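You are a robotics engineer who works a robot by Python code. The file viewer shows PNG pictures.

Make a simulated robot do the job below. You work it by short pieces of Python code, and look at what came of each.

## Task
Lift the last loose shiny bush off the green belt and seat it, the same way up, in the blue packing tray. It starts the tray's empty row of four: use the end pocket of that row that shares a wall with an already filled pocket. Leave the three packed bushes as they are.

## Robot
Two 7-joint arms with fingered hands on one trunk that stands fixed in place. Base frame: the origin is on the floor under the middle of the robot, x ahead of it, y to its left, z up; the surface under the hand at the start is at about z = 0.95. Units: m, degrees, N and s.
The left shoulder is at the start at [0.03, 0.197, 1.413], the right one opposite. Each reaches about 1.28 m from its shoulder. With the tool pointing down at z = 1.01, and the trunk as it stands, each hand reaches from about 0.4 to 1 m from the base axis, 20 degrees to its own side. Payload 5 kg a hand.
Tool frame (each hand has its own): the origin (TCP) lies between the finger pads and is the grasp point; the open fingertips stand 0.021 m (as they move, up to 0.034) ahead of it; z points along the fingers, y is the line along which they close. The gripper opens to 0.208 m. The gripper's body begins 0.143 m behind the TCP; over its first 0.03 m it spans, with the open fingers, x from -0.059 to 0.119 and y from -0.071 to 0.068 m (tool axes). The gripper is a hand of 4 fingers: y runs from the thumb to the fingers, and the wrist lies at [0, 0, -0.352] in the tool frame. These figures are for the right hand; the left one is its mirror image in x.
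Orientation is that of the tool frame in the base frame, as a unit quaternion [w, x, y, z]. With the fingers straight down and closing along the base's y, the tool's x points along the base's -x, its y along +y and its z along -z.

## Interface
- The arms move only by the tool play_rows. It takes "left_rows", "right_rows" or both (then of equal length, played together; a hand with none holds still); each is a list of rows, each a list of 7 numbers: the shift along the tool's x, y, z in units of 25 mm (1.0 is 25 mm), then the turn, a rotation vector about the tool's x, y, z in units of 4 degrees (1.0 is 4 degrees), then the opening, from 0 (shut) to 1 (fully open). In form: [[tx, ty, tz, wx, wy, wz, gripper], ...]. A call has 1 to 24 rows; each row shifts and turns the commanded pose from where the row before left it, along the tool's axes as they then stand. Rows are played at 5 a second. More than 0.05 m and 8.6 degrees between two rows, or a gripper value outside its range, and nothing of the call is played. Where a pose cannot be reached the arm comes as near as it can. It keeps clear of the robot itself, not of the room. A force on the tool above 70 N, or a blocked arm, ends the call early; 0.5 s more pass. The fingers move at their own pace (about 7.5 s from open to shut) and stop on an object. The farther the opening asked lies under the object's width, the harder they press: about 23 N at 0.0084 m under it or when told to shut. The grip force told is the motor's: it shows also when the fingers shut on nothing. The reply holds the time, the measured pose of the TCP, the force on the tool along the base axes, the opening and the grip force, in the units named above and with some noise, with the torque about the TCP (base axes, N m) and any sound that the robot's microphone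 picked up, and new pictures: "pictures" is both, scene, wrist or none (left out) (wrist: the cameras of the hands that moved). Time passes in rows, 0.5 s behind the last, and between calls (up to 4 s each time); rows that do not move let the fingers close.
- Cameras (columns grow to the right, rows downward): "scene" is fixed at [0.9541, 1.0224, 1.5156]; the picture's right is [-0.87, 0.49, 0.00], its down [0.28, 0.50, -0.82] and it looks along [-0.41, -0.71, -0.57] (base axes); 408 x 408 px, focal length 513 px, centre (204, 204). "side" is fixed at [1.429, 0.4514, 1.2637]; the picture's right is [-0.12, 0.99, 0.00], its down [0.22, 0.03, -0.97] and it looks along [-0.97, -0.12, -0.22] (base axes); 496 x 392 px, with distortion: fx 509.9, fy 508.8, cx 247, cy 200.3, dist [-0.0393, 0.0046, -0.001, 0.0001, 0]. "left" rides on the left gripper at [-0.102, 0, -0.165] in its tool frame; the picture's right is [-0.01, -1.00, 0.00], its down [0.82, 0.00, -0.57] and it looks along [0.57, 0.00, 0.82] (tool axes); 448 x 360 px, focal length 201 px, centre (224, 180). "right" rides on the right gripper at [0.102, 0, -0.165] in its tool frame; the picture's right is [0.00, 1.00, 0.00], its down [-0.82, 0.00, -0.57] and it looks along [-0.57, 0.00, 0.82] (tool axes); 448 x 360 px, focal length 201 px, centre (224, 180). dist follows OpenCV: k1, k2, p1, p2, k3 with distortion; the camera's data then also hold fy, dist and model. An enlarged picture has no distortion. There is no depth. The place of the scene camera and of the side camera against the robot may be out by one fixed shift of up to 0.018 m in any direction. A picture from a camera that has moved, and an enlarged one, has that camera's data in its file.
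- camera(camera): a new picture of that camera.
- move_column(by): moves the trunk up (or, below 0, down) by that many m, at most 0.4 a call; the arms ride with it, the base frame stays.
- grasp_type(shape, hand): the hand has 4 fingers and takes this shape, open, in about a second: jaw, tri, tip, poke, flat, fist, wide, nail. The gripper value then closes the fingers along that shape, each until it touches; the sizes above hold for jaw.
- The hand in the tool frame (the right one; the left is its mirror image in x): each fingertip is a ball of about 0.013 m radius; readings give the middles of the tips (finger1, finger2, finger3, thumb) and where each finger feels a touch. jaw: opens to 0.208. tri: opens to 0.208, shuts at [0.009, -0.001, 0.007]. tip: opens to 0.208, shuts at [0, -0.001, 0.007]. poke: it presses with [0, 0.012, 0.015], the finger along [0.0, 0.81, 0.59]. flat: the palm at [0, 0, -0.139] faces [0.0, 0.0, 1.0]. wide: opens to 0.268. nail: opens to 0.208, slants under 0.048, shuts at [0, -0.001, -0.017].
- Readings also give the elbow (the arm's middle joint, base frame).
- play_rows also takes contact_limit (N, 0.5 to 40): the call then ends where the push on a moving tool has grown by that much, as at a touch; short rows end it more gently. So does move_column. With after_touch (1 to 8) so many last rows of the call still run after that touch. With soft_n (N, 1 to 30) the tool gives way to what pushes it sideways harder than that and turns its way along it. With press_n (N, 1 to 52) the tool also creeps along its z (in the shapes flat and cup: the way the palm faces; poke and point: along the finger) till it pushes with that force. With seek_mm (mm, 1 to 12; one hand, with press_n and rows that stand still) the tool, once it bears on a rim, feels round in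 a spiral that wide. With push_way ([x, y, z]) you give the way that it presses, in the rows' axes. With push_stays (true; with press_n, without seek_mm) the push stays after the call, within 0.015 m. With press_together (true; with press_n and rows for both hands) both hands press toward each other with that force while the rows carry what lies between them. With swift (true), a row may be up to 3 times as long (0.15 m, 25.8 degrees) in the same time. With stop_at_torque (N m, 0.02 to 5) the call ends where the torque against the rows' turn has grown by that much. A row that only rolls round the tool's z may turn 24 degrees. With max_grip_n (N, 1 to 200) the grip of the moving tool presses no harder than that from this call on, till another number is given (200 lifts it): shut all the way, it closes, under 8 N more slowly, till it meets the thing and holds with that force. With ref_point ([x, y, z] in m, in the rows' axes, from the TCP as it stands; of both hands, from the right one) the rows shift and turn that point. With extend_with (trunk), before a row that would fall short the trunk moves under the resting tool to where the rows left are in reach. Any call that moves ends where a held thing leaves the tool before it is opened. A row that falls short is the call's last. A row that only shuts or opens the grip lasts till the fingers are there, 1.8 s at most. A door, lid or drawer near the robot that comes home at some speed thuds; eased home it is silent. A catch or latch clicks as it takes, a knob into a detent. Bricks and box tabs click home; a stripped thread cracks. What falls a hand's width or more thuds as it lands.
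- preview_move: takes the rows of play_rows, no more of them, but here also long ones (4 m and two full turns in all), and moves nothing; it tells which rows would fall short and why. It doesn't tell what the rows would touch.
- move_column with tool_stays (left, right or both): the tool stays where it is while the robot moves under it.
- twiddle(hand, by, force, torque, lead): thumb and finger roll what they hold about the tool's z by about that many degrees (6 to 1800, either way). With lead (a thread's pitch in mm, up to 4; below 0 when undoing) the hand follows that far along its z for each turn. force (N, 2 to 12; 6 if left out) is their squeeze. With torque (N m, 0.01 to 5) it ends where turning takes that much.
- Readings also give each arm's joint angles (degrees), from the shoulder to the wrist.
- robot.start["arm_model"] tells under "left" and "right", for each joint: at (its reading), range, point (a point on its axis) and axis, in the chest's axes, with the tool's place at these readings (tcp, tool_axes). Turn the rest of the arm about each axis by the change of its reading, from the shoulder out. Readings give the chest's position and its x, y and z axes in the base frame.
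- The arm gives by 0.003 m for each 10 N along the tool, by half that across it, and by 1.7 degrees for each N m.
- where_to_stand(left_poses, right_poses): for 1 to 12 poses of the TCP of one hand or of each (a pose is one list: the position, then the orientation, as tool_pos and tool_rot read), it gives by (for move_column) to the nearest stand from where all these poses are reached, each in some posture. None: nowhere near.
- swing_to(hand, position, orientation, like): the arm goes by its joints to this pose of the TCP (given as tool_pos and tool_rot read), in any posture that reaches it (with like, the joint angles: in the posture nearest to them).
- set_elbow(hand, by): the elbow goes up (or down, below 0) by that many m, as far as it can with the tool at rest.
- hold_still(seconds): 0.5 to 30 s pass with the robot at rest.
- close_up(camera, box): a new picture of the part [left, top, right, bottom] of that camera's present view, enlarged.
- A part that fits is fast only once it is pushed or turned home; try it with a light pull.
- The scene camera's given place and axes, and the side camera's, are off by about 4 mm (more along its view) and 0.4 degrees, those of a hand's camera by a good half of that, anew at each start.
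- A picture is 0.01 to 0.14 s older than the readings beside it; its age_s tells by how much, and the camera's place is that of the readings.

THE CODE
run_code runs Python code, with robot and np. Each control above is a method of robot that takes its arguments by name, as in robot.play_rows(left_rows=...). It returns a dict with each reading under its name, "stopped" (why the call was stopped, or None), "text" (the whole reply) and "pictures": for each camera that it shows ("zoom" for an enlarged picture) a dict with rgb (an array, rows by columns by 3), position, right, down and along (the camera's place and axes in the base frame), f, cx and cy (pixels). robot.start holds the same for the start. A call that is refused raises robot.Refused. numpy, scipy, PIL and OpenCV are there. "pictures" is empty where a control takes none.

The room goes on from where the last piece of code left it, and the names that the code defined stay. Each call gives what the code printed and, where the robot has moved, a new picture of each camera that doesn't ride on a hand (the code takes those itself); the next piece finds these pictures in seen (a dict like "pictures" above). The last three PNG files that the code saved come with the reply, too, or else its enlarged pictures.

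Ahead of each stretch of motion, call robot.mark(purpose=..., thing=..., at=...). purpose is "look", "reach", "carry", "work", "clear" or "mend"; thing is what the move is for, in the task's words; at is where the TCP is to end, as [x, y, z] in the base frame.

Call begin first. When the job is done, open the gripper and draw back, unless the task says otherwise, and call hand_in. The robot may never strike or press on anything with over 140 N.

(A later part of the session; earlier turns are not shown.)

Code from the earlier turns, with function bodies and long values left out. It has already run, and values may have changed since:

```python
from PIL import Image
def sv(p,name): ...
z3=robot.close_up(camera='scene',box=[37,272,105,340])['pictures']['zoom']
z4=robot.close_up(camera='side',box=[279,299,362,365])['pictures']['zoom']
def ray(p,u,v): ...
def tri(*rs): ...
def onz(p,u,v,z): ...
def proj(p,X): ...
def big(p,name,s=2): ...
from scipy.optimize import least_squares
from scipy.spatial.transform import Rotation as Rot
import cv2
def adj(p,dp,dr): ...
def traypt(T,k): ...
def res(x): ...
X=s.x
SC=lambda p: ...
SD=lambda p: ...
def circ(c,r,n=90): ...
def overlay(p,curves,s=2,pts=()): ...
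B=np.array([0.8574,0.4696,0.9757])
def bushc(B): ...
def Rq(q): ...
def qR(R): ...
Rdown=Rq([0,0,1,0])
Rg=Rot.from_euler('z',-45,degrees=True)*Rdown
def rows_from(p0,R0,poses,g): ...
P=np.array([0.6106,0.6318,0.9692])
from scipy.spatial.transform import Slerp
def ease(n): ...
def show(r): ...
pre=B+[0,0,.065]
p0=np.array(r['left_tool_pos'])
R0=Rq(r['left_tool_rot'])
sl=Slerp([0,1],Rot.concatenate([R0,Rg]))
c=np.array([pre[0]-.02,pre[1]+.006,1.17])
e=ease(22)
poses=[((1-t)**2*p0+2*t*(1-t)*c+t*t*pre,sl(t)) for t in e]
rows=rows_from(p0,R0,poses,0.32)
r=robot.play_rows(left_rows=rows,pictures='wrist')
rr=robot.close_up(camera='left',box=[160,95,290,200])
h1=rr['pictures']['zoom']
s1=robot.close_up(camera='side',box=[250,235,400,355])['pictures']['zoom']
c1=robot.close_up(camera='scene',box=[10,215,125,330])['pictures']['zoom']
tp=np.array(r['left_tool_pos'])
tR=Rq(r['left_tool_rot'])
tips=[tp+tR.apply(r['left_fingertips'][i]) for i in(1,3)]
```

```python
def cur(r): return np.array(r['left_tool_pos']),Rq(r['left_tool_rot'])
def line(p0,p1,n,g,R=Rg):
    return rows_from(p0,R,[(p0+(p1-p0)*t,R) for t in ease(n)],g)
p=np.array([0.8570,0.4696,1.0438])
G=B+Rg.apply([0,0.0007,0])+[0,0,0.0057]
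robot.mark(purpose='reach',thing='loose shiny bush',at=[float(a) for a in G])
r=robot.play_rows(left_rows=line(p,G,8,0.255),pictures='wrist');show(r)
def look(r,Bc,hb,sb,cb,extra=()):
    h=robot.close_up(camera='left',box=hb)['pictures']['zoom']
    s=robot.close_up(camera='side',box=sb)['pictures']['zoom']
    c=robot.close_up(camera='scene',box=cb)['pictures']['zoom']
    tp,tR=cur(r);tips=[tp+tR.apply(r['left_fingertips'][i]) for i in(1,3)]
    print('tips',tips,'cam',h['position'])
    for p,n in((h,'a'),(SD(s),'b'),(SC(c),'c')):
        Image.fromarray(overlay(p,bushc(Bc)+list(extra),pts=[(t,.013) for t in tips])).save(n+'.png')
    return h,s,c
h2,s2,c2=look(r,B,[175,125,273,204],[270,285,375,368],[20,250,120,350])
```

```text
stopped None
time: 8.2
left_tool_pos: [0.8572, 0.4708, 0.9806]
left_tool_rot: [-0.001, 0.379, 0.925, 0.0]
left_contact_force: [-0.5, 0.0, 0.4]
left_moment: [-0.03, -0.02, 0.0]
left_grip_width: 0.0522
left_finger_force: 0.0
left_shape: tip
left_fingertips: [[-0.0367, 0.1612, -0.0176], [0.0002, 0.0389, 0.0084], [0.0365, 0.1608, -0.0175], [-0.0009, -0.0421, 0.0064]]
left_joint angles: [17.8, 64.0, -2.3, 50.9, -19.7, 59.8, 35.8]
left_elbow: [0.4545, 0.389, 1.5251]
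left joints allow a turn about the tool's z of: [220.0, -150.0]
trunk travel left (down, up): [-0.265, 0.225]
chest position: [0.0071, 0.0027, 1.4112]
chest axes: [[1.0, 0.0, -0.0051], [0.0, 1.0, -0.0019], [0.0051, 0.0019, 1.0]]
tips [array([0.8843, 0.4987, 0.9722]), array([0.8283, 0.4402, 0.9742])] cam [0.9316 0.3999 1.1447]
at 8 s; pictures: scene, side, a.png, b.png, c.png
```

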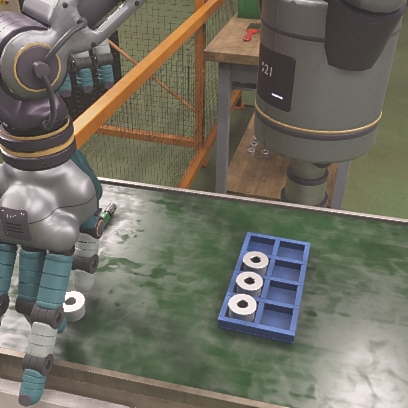

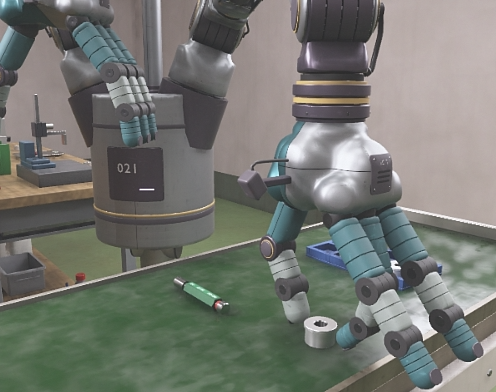

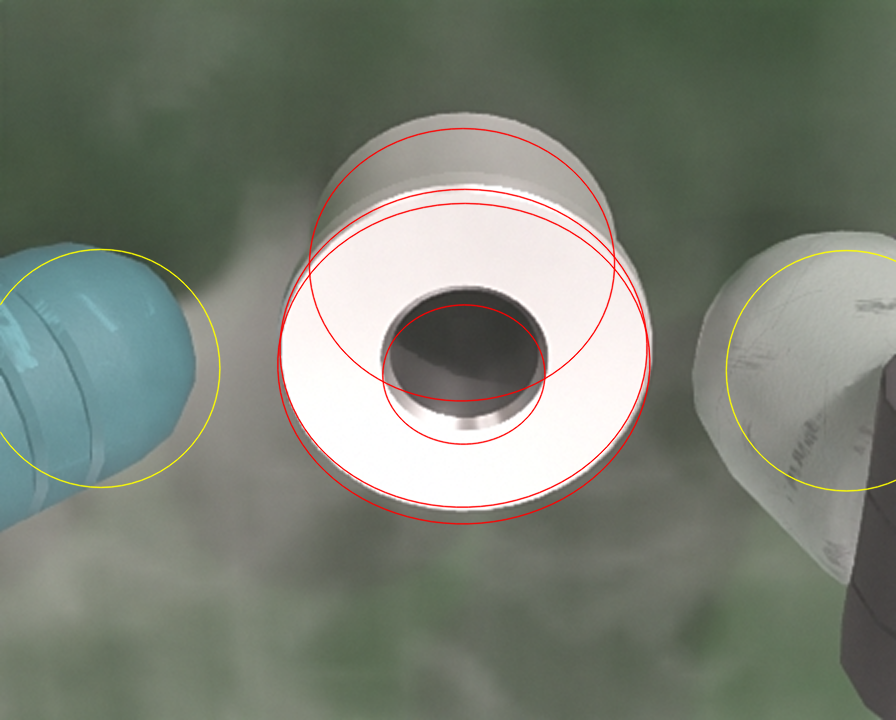

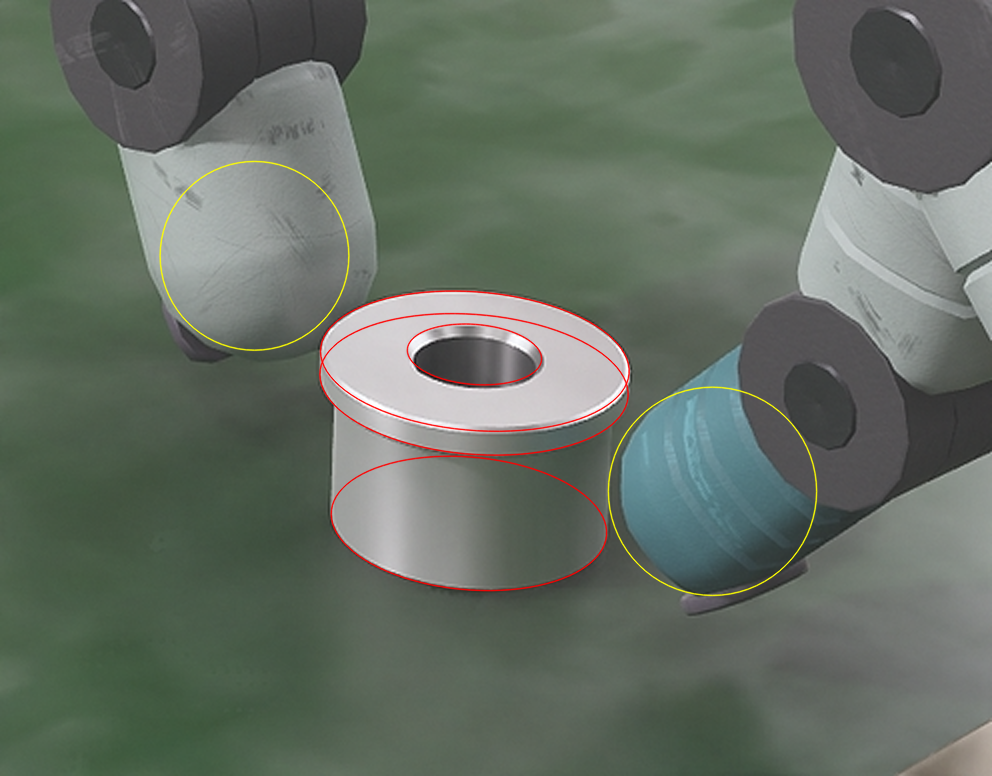

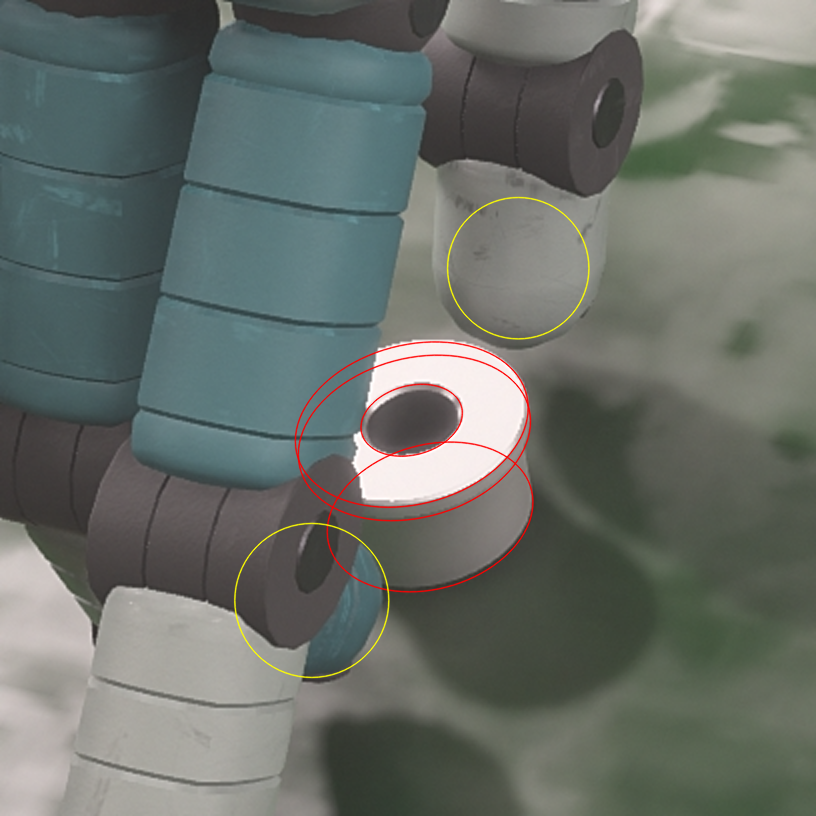

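```python
rows=[[-0.0013/.025,-0.002/.025,-0.0006/.025,0,0,0,0.235]]+[[0,0,0,0,0,0,0.0]]
r=robot.play_rows(left_rows=rows,max_grip_n=12);show(r)
h3,s3,c3=look(r,B,[175,125,273,204],[270,285,375,368],[20,250,120,350])
```

```text
stopped None
time: 9.9
left_tool_pos: [0.8571, 0.4679, 0.9814]
left_tool_rot: [-0.001, 0.379, 0.925, 0.0]
left_contact_force: [-0.1, 0.8, -0.6]
left_moment: [0.0, 0.0, 0.01]
left_grip_width: 0.0367
left_finger_force: 12.0
left_shape: tip
left_fingertips: [[-0.0375, 0.1416, -0.0021], [-0.0001, 0.0309, 0.0084], [0.0375, 0.1441, -0.0044], [-0.0003, -0.0327, 0.0051]]
left_touch: [-, [0.0004, 0.0211, 0.008], -, [0.0012, -0.0202, 0.0061]]
left_joint angles: [17.6, 63.7, -2.4, 51.5, -19.7, 59.5, 36.1]
left_elbow: [0.4573, 0.3855, 1.5293]
left joints allow a turn about the tool's z of: [220.0, -150.0]
trunk travel left (down, up): [-0.265, 0.225]
chest position: [0.007, 0.0027, 1.4112]
chest axes: [[1.0, 0.0, -0.005], [0.0, 1.0, -0.0019], [0.005, 0.0019, 1.0]]
tips [array([0.8788, 0.4899, 0.973 ]), array([0.8344, 0.4444, 0.9763])] cam [0.9302 0.3963 1.1467]
at 10 s; pictures: scene, side, a.png, b.png, c.png
```

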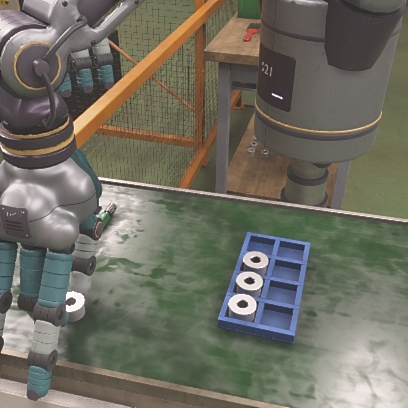

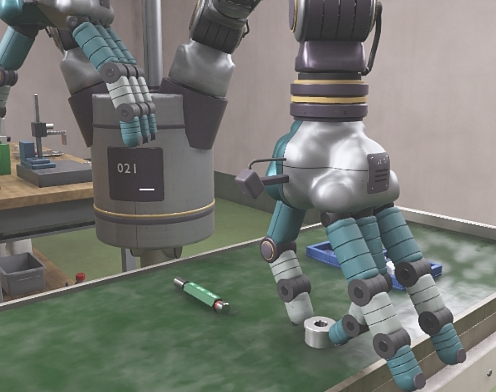

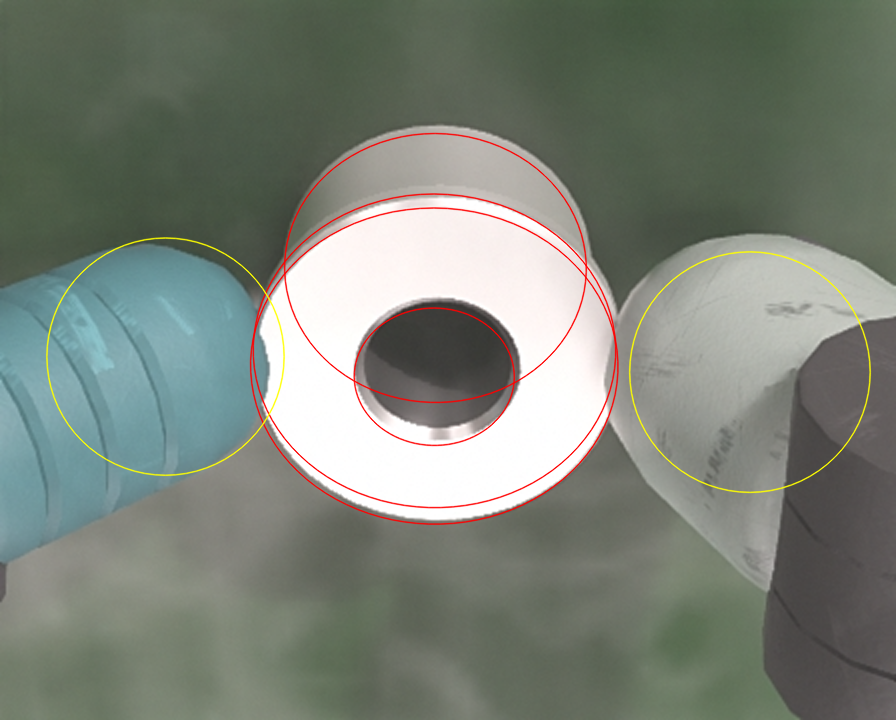

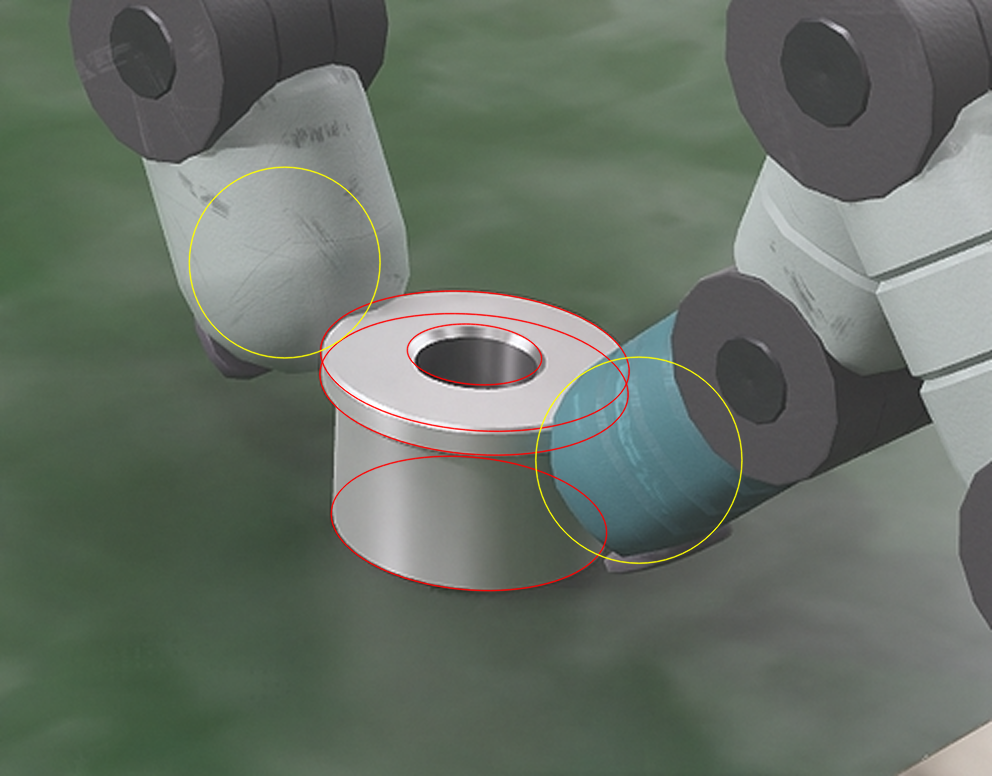

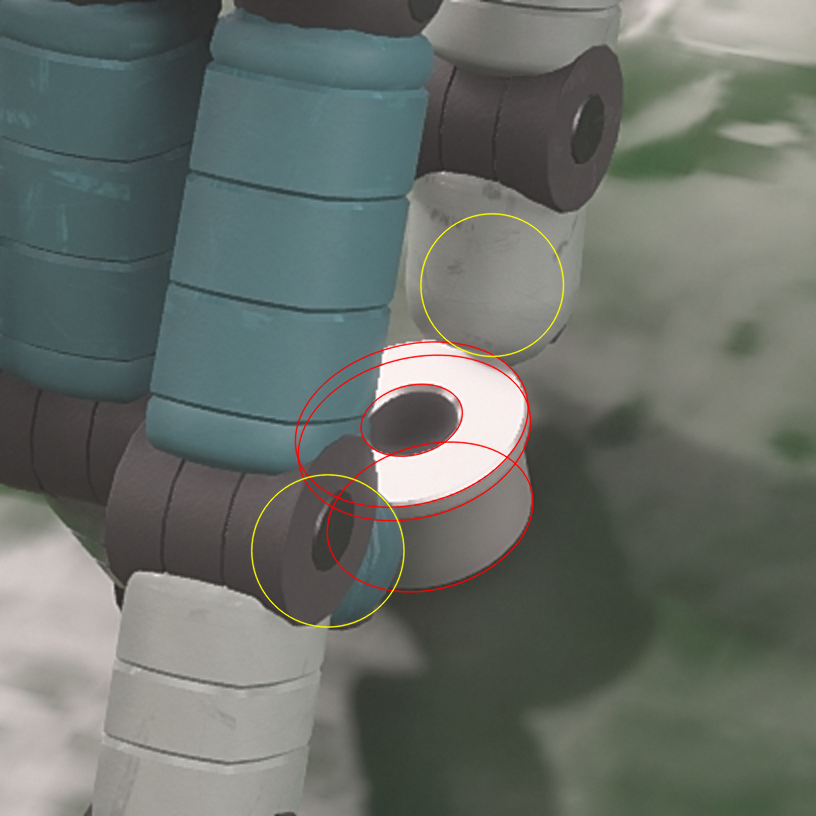

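```python
p=np.array([0.8571,0.4680,0.9814])
off=np.array([0.0003,0.0015,-0.0057])
H=np.array([P[0]-off[0],P[1]-off[1],1.017])
robot.mark(purpose='carry',thing='loose shiny bush to the end pocket of the empty row',at=[float(H[0]),float(H[1]),0.989])
c1_=p+[0,0,.11];c2_=H+[0,0,.075]
poses=[((1-t)**3*p+3*(1-t)**2*t*c1_+3*(1-t)*t*t*c2_+t**3*H,Rg) for t in ease(22)]
print(np.array([a for a,b in poses]))
r=robot.play_rows(left_rows=rows_from(p,Rg,poses,0.0));show(r)
T=X[:8]
def pocket(i,j): return np.array([traypt(T,k) for k in[(i,1,j,1,0),(i+1,0,j,1,0),(i+1,0,j+1,0,0),(i,1,j+1,0,0),(i,1,j,1,0)]])
outer=np.array([traypt(T,k) for k in[(0,0,0,0,0),(4,1,0,0,0),(4,1,2,1,0),(0,0,2,1,0),(0,0,0,0,0)]])
h4,s4,c4=look(r,cur(r)[0]+off,[170,110,278,197],[365,205,465,285],[225,250,325,350],extra=[pocket(3,1),pocket(2,1),outer])
```

```text
[[0.8571 0.468  0.9834]
 [0.8567 0.4683 0.9889]
 [0.8553 0.4692 0.9973]
 [0.8518 0.4715 1.0077]
 [0.8454 0.4757 1.0192]
 [0.8354 0.4823 1.0309]
 [0.8215 0.4914 1.042 ]
 [0.8036 0.5032 1.0518]
 [0.7824 0.5171 1.0598]
 [0.7587 0.5327 1.0654]
 [0.7337 0.5492 1.0686]
 [0.7087 0.5656 1.0691]
 [0.685  0.5812 1.0673]
 [0.6638 0.5951 1.0632]
 [0.6459 0.6069 1.0574]
 [0.632  0.616  1.0503]
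 [0.622  0.6226 1.0426]
 [0.6156 0.6268 1.0349]
 [0.6121 0.6291 1.0278]
 [0.6107 0.63   1.0221]
 [0.6103 0.6303 1.0183]
 [0.6103 0.6303 1.017 ]]
stopped stopped in row 12 (left hand): the held thing left the tool; the commanded pose is now the measured one
time: 12.7
left_tool_pos: [0.7202, 0.5577, 1.0679]
left_tool_rot: [0.003, 0.379, 0.926, 0.001]
left_contact_force: [-0.4, -0.3, -0.1]
left_moment: [0.0, 0.01, 0.0]
left_grip_width: 0.012
left_finger_force: 0.0
left_shape: tip
left_fingertips: [[-0.0365, 0.1566, -0.0128], [0.0008, 0.0175, 0.0076], [0.0374, 0.1647, -0.0201], [-0.0003, -0.0229, 0.005]]
left_joint angles: [24.3, 42.6, -2.5, 77.9, -20.7, 51.9, 31.1]
left_elbow: [0.3509, 0.449, 1.6664]
left joints allow a turn about the tool's z of: [220.0, -190.0]
trunk travel left (down, up): [-0.265, 0.225]
chest position: [0.0064, 0.0031, 1.4109]
chest axes: [[1.0, 0.0, -0.0046], [0.0, 1.0, -0.0022], [0.0046, 0.0022, 1.0]]
stopped in row 12 (left hand): the held thing left the tool; the commanded pose is now the measured one
tips [array([0.7319, 0.5707, 1.0604]), array([0.7044, 0.5412, 1.0628])] cam [0.7929 0.4866 1.233 ]
at 13 s; pictures: scene, side, a.png, b.png, c.png
```

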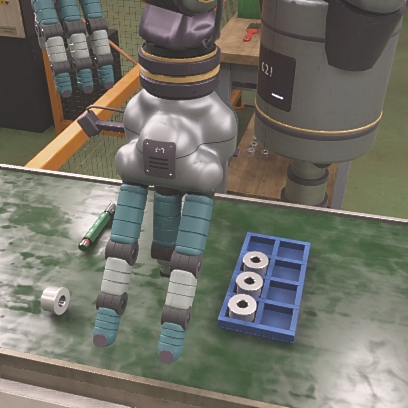

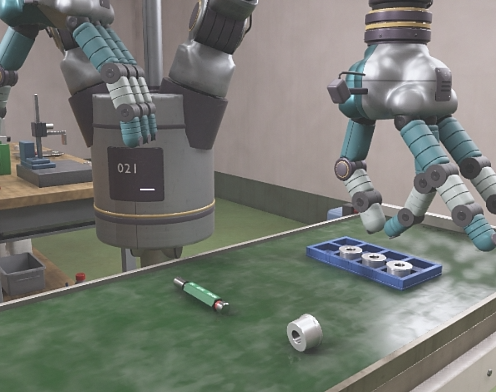

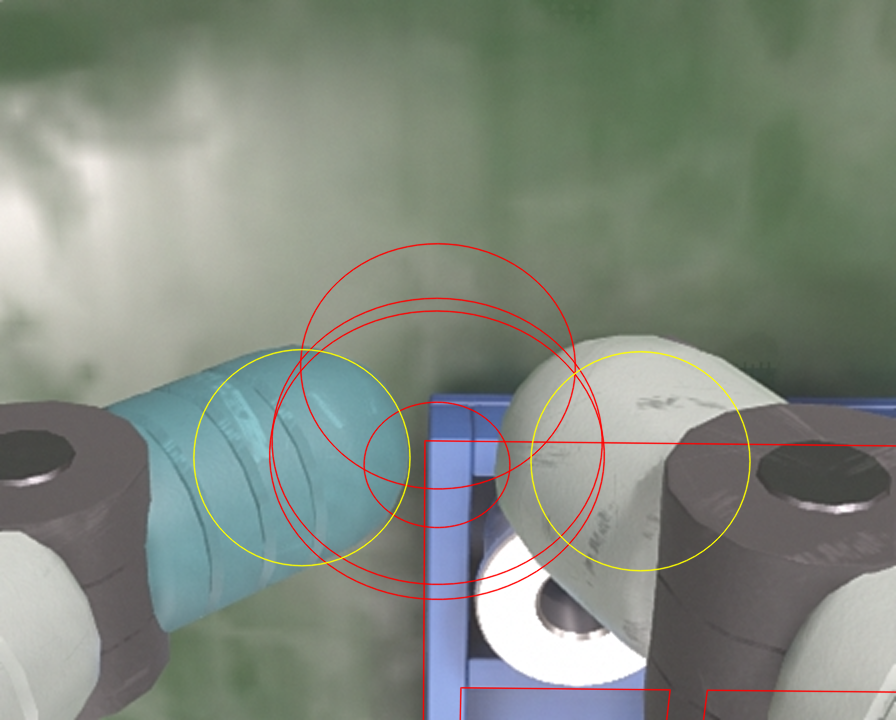

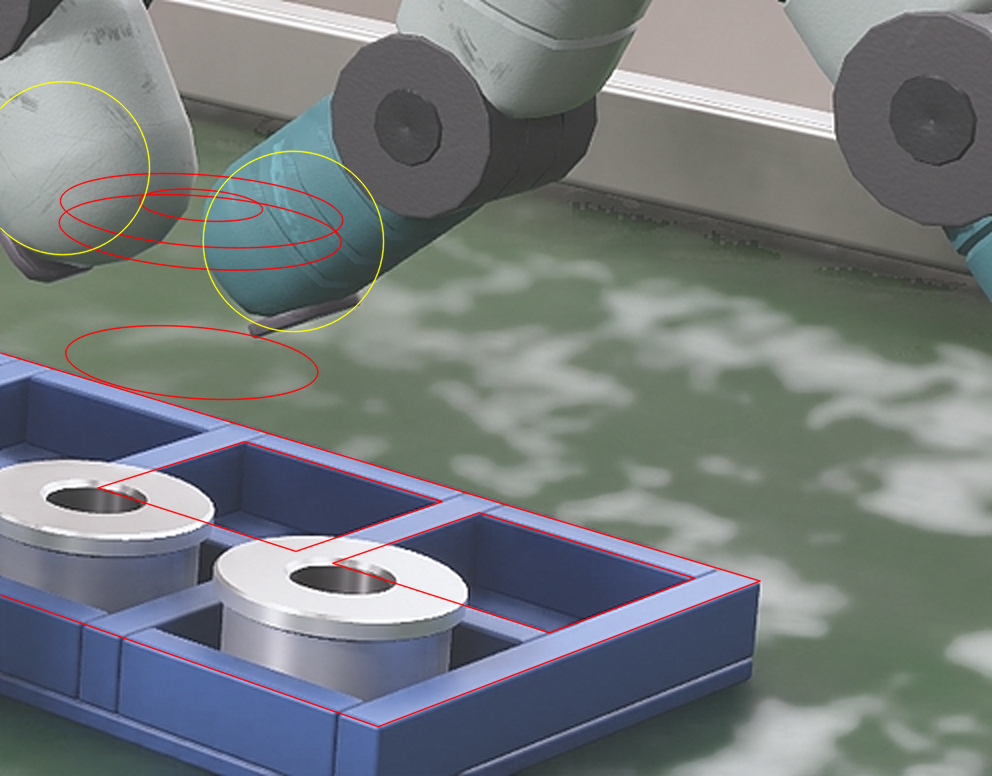

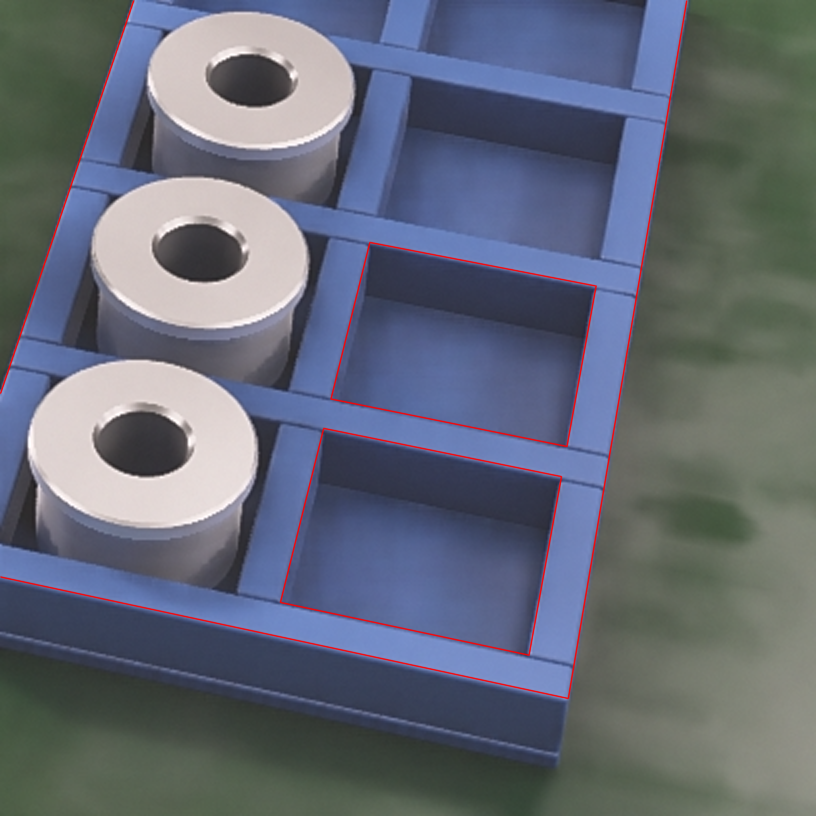

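```python
a1=robot.close_up(camera='scene',box=[22,267,90,335])['pictures']['zoom']
b1=robot.close_up(camera='side',box=[263,299,346,365])['pictures']['zoom']
big(a1,'a.png');big(b1,'b.png')
f1=robot.camera(camera='scene')['pictures']['scene'];f2=robot.camera(camera='side')['pictures']['side']
Image.fromarray(np.hstack([f1['rgb'][:392],f2['rgb']])).resize((1808,784),Image.BICUBIC).save('c.png')
```

```text
at 13 s; pictures: a.png, b.png, c.png
```

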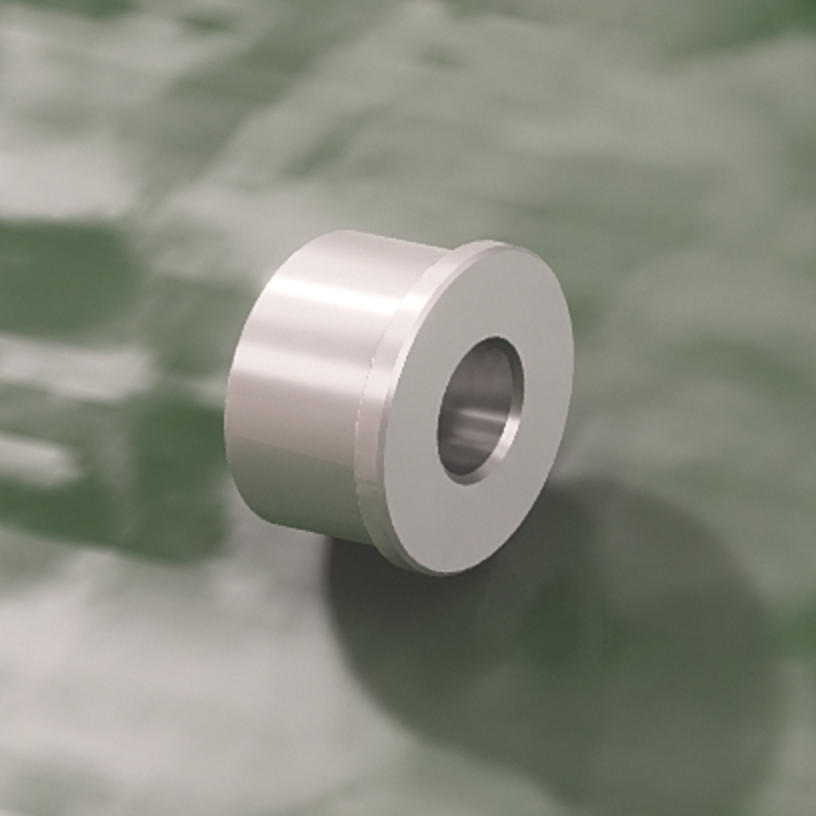

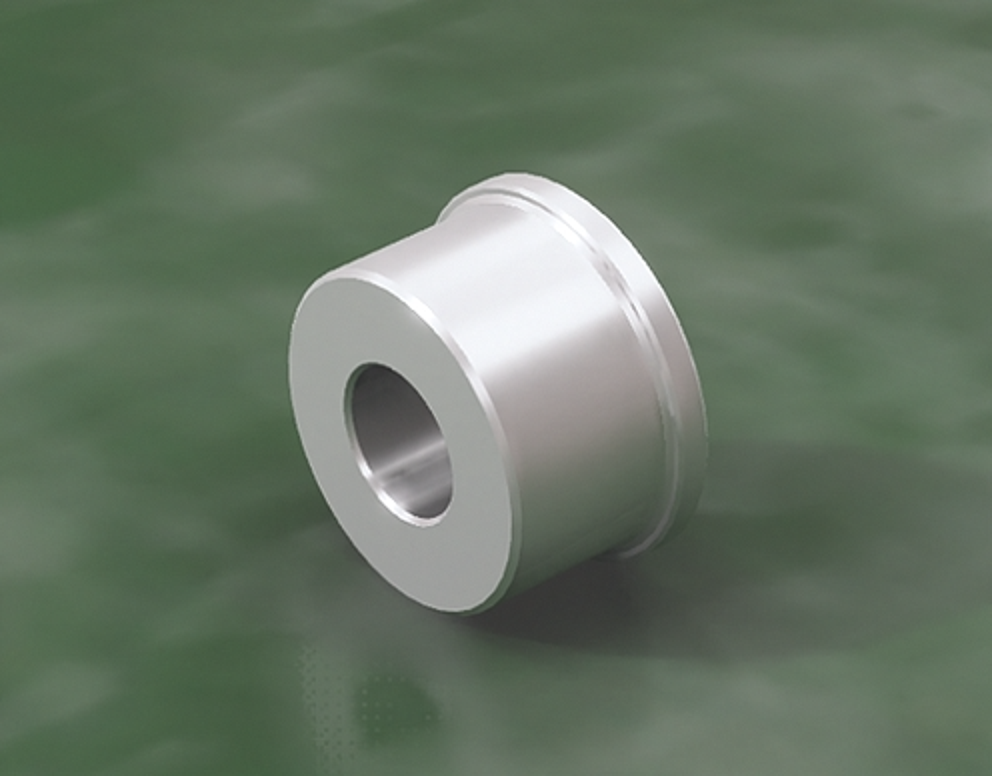

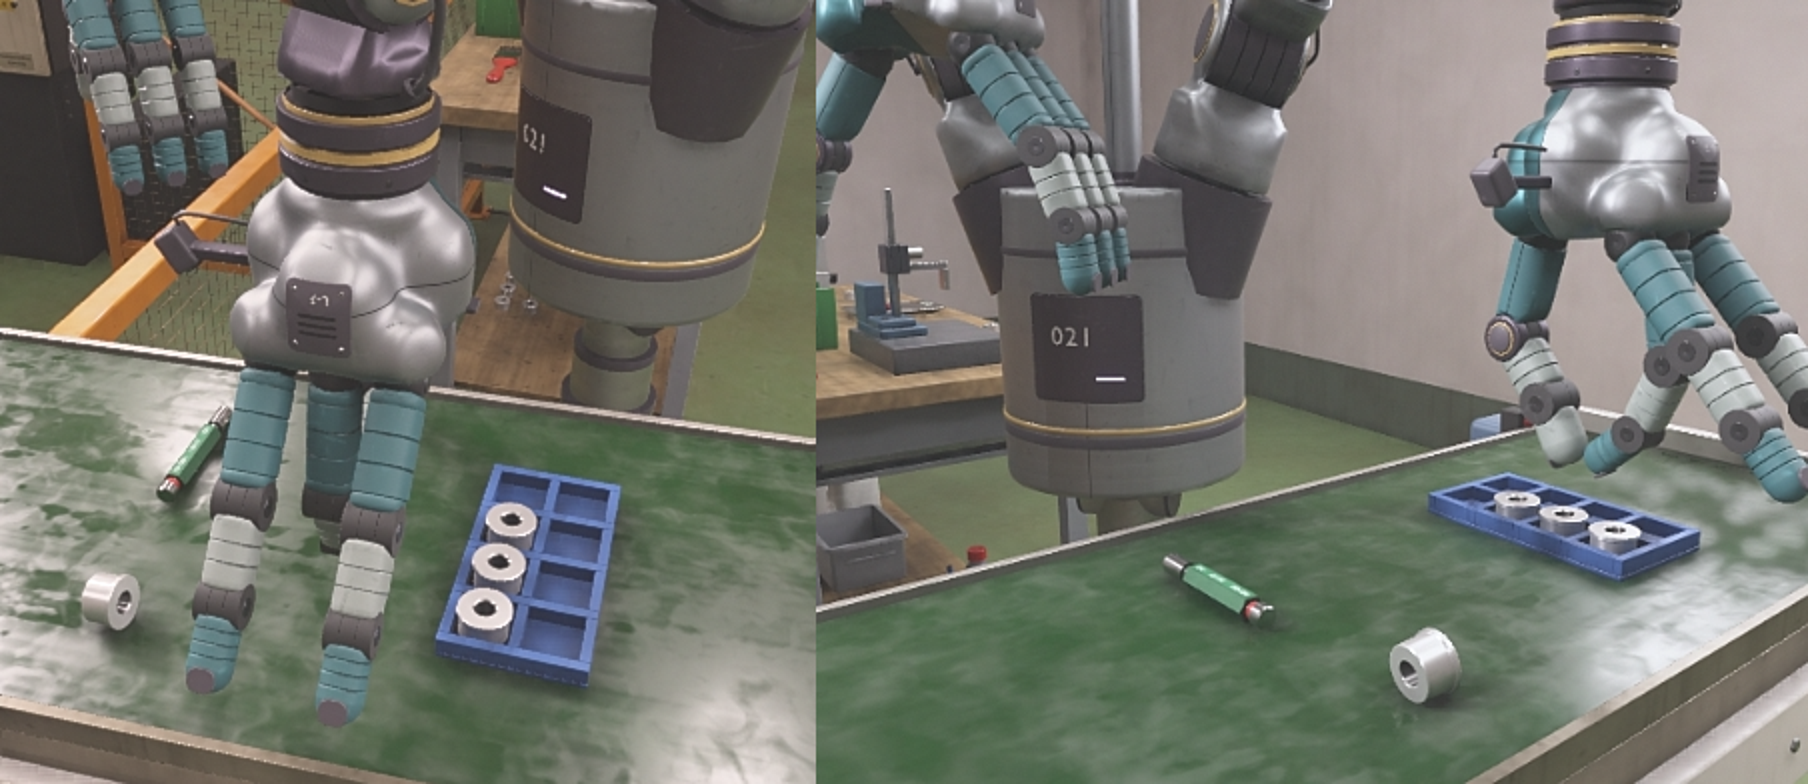

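```python
zb=0.9518;th0=np.radians(5.8)
def lying(x):
    d=np.array([np.cos(x[2]),np.sin(x[2]),0]);ez=np.array([0,0,1.])
    ax=d*np.cos(th0)+ez*np.sin(th0);bx=-d*np.sin(th0)+ez*np.cos(th0)
    piv=np.array([x[0],x[1],x[3]]);return piv,ax,bx,d
def rs(x):
    piv,ax,bx,d=lying(x);bot=piv+.018*bx;top=bot+.024*ax
    return np.r_[proj(SC(a1),top)-np.array([481,411])/2,proj(SD(b1),bot)-np.array([398,444])/2,(x[3]-zb)*2000]
sx=least_squares(rs,[.88,.44,np.radians(135),zb],x_scale=[.01,.01,1,.01]);print(sx.x,np.degrees(sx.x[2]),sx.fun)
def circ3(c,ax,r,n=90):
    e1=np.cross(ax,[.3,.5,.1]);e1/=np.linalg.norm(e1);e2=np.cross(ax,e1);a=np.linspace(0,2*np.pi,n)
    return c+r*(np.outer(np.cos(a),e1)+np.outer(np.sin(a),e2))
def bush3(top,ax): return [circ3(top-.0007*ax,ax,.02),circ3(top-.0037*ax,ax,.02),circ3(top-.0233*ax,ax,.018),circ3(top,ax,.0087),circ3(top-.024*ax,ax,.0083)]
piv,ax,bx,d=lying(sx.x);top=piv+.018*bx+.024*ax
Image.fromarray(overlay(SC(a1),bush3(top,ax))).save('a.png');Image.fromarray(overlay(SD(b1),bush3(top,ax))).save('b.png')
e1=robot.close_up(camera='side',box=[376,280,496,392])['pictures']['zoom'];big(e1,'c.png')
```

```text
[0.8821 0.4427 2.315  0.9512] 132.64085980683564 [-0.2766 -0.2098  0.1985 -0.3322 -1.163 ]
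at 13 s; pictures: a.png, b.png, c.png
```

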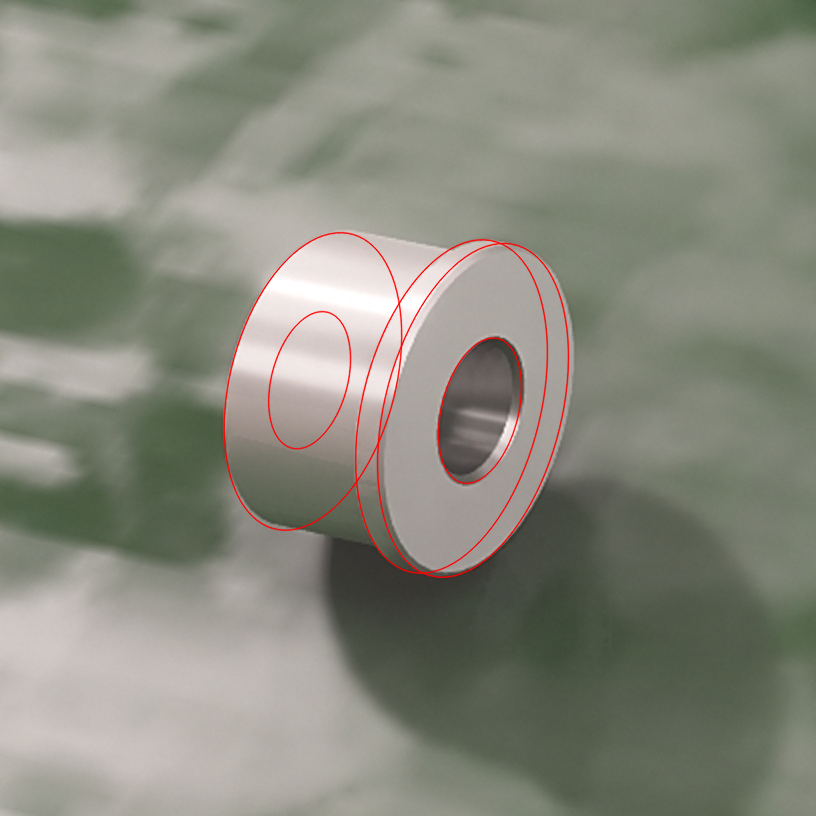

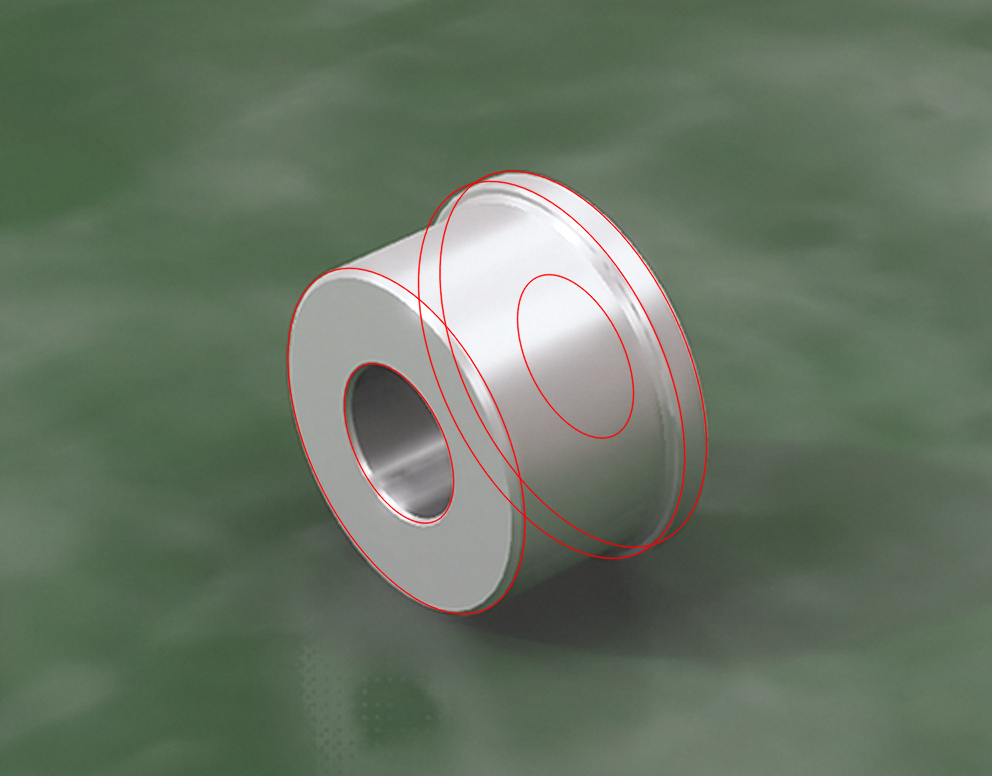

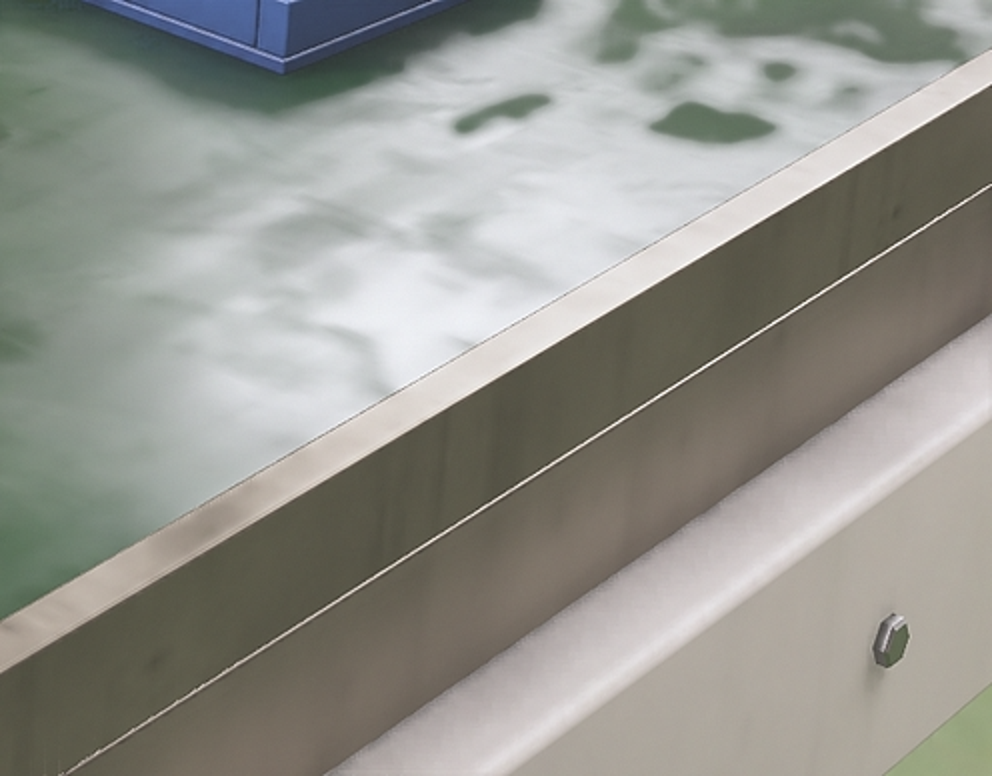

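```python
p,Rc=cur(r)
Rt=Rot.from_euler('z',-52,degrees=True)*Rdown
def tcp_at(th,a=.038,b=.030):
    th=np.radians(th);ez=np.array([0,0,1.])
    c=piv+a*(d*np.cos(th)+ez*np.sin(th))+b*(-d*np.sin(th)+ez*np.cos(th))
    return c+[0,0,.007]+Rt.apply([0,.0015,0])
S=tcp_at(6,a=.047,b=.0285)
robot.mark(purpose='mend',thing='loose shiny bush, fallen on its side: tip it back upright',at=[float(a) for a in tcp_at(60)])
sl=Slerp([0,1],Rot.concatenate([Rc,Rt]));cc=S+d*.045+[0,0,.005]
poses=[((1-t)**2*p+2*t*(1-t)*cc+t*t*S,sl(t)) for t in ease(12)]
arc=[(tcp_at(6,a=.043,b=.029),Rt)]+[(tcp_at(t),Rt) for t in (6,11,16,21,26,31,36,41,47,54,60)]
print(robot.preview_move(left_rows=rows_from(p,Rc,poses+arc,.02))['text'])
r=robot.play_rows(left_rows=rows_from(p,Rc,poses,.02),max_grip_n=200);show(r);print(S)
def look2(r,curves,hb,sb,cb):
    h=robot.close_up(camera='left',box=hb)['pictures']['zoom']
    s=robot.close_up(camera='side',box=sb)['pictures']['zoom']
    c=robot.close_up(camera='scene',box=cb)['pictures']['zoom']
    tp,tR=cur(r);tips=[tp+tR.apply(r['left_fingertips'][i]) for i in(1,3)]
    print('tips',tips,'cam',h['position'])
    for p,n in((h,'a'),(SD(s),'b'),(SC(c),'c')):
        Image.fromarray(overlay(p,curves,pts=[(t,rad) for t,rad in zip(tips,(.012,.0155))])).save(n+'.png')
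    return h,s,c
h5,s5,c5=look2(r,bush3(top,ax),[160,85,290,190],[260,285,365,368],[10,250,110,350])
```

```text
every row is in reach
left fingertips at the last pose, as now bent (base frame): [[1.037, 0.508, 1.024], [0.897, 0.446, 0.999], [0.995, 0.569, 1.027], [0.874, 0.428, 1.001]]
stopped None
time: 16.1
left_tool_pos: [0.8528, 0.475, 0.9931]
left_tool_rot: [0.0, 0.439, 0.899, -0.001]
left_contact_force: [0.1, -0.5, 0.1]
left_moment: [0.02, 0.05, -0.03]
left_grip_width: 0.0032
left_finger_force: 0.1
left_shape: tip
left_fingertips: [[-0.0373, 0.1646, -0.0188], [-0.0001, 0.015, 0.0089], [0.0374, 0.1647, -0.0201], [0.0003, -0.0179, 0.0056]]
left_joint angles: [18.4, 62.6, -1.2, 51.9, -20.7, 60.3, 28.4]
left_elbow: [0.4526, 0.391, 1.5365]
left joints allow a turn about the tool's z of: [210.0, -160.0]
trunk travel left (down, up): [-0.265, 0.225]
chest position: [0.0067, 0.0027, 1.411]
chest axes: [[1.0, -0.0001, -0.0048], [0.0001, 1.0, -0.0019], [0.0048, 0.0019, 1.0]]
[0.8536 0.4759 0.9915]
tips [array([0.8647, 0.4841, 0.9842]), array([0.8385, 0.4642, 0.9875])] cam [0.9172 0.3965 1.1575]
at 16 s; pictures: scene, side, a.png, b.png, c.png
```

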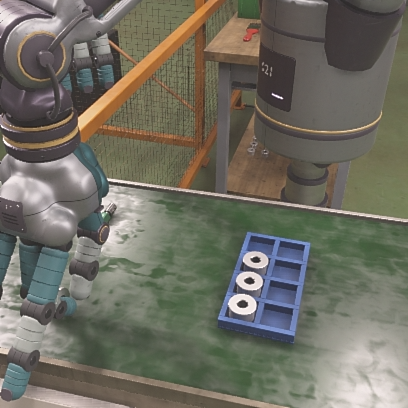

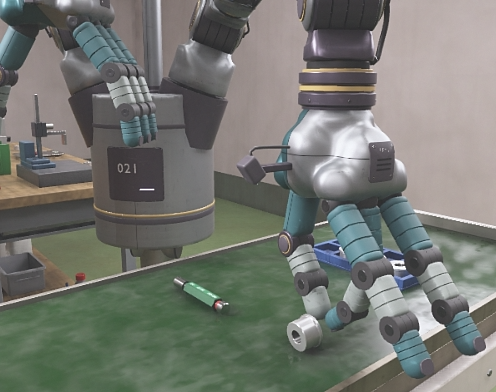

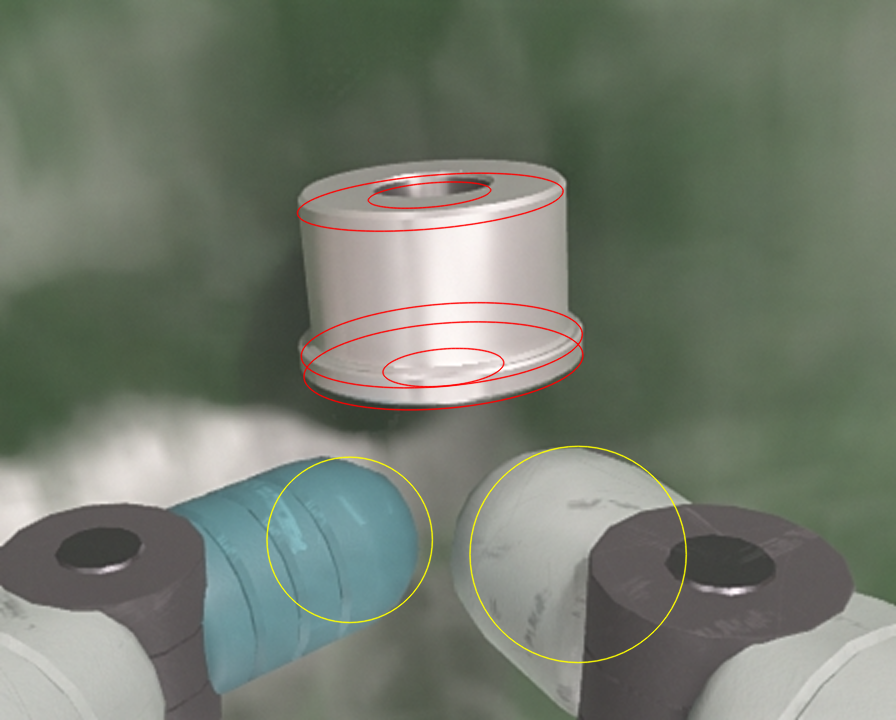

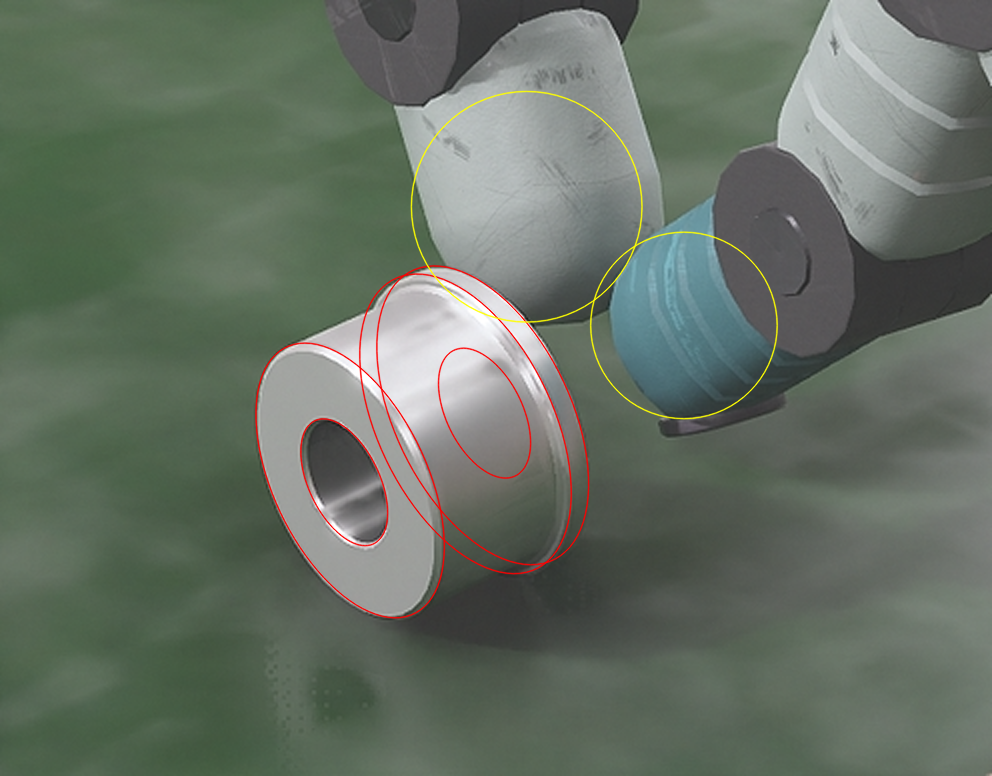

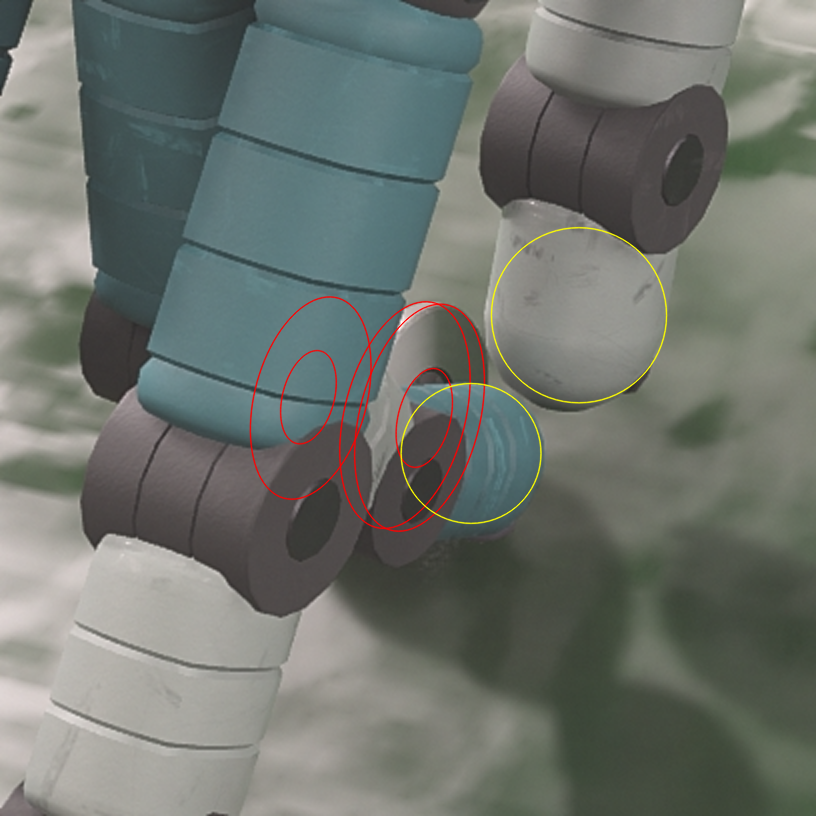

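```python
p=np.array([0.8530,0.4752,0.9928])
arc2=[(a-Rt.apply([0,.0015,0]),b) for a,b in arc]
r=robot.play_rows(left_rows=rows_from(p,Rt,arc2,.02));show(r)
Bn=piv-.018*d+[0,0,.0245]
h5,s5,c5=look2(r,bushc(Bn),[160,85,290,190],[240,285,345,368],[0,250,100,350])
```

```text
stopped None
time: 18.9
left_tool_pos: [0.8874, 0.4384, 1.0051]
left_tool_rot: [-0.003, 0.44, 0.898, -0.001]
left_contact_force: [-0.5, 1.4, 0.4]
left_moment: [0.04, 0.02, 0.03]
left_grip_width: 0.0033
left_finger_force: 0.0
left_shape: tip
left_fingertips: [[-0.0373, 0.1646, -0.0188], [-0.0001, 0.015, 0.0089], [0.0374, 0.1647, -0.0201], [0.0003, -0.0179, 0.0056]]
left_joint angles: [15.4, 66.6, -1.2, 43.7, -20.2, 65.4, 29.8]
left_elbow: [0.4698, 0.3634, 1.5133]
left joints allow a turn about the tool's z of: [210.0, -150.0]
trunk travel left (down, up): [-0.265, 0.225]
chest position: [0.0072, 0.0024, 1.411]
chest axes: [[1.0, 0.0001, -0.0052], [-0.0001, 1.0, -0.0017], [0.0052, 0.0017, 1.0]]
tips [array([0.8993, 0.4475, 0.9961]), array([0.873 , 0.4277, 0.9996])] cam [0.9516 0.3584 1.1702]
at 19 s; pictures: scene, side, a.png, b.png, c.png
```

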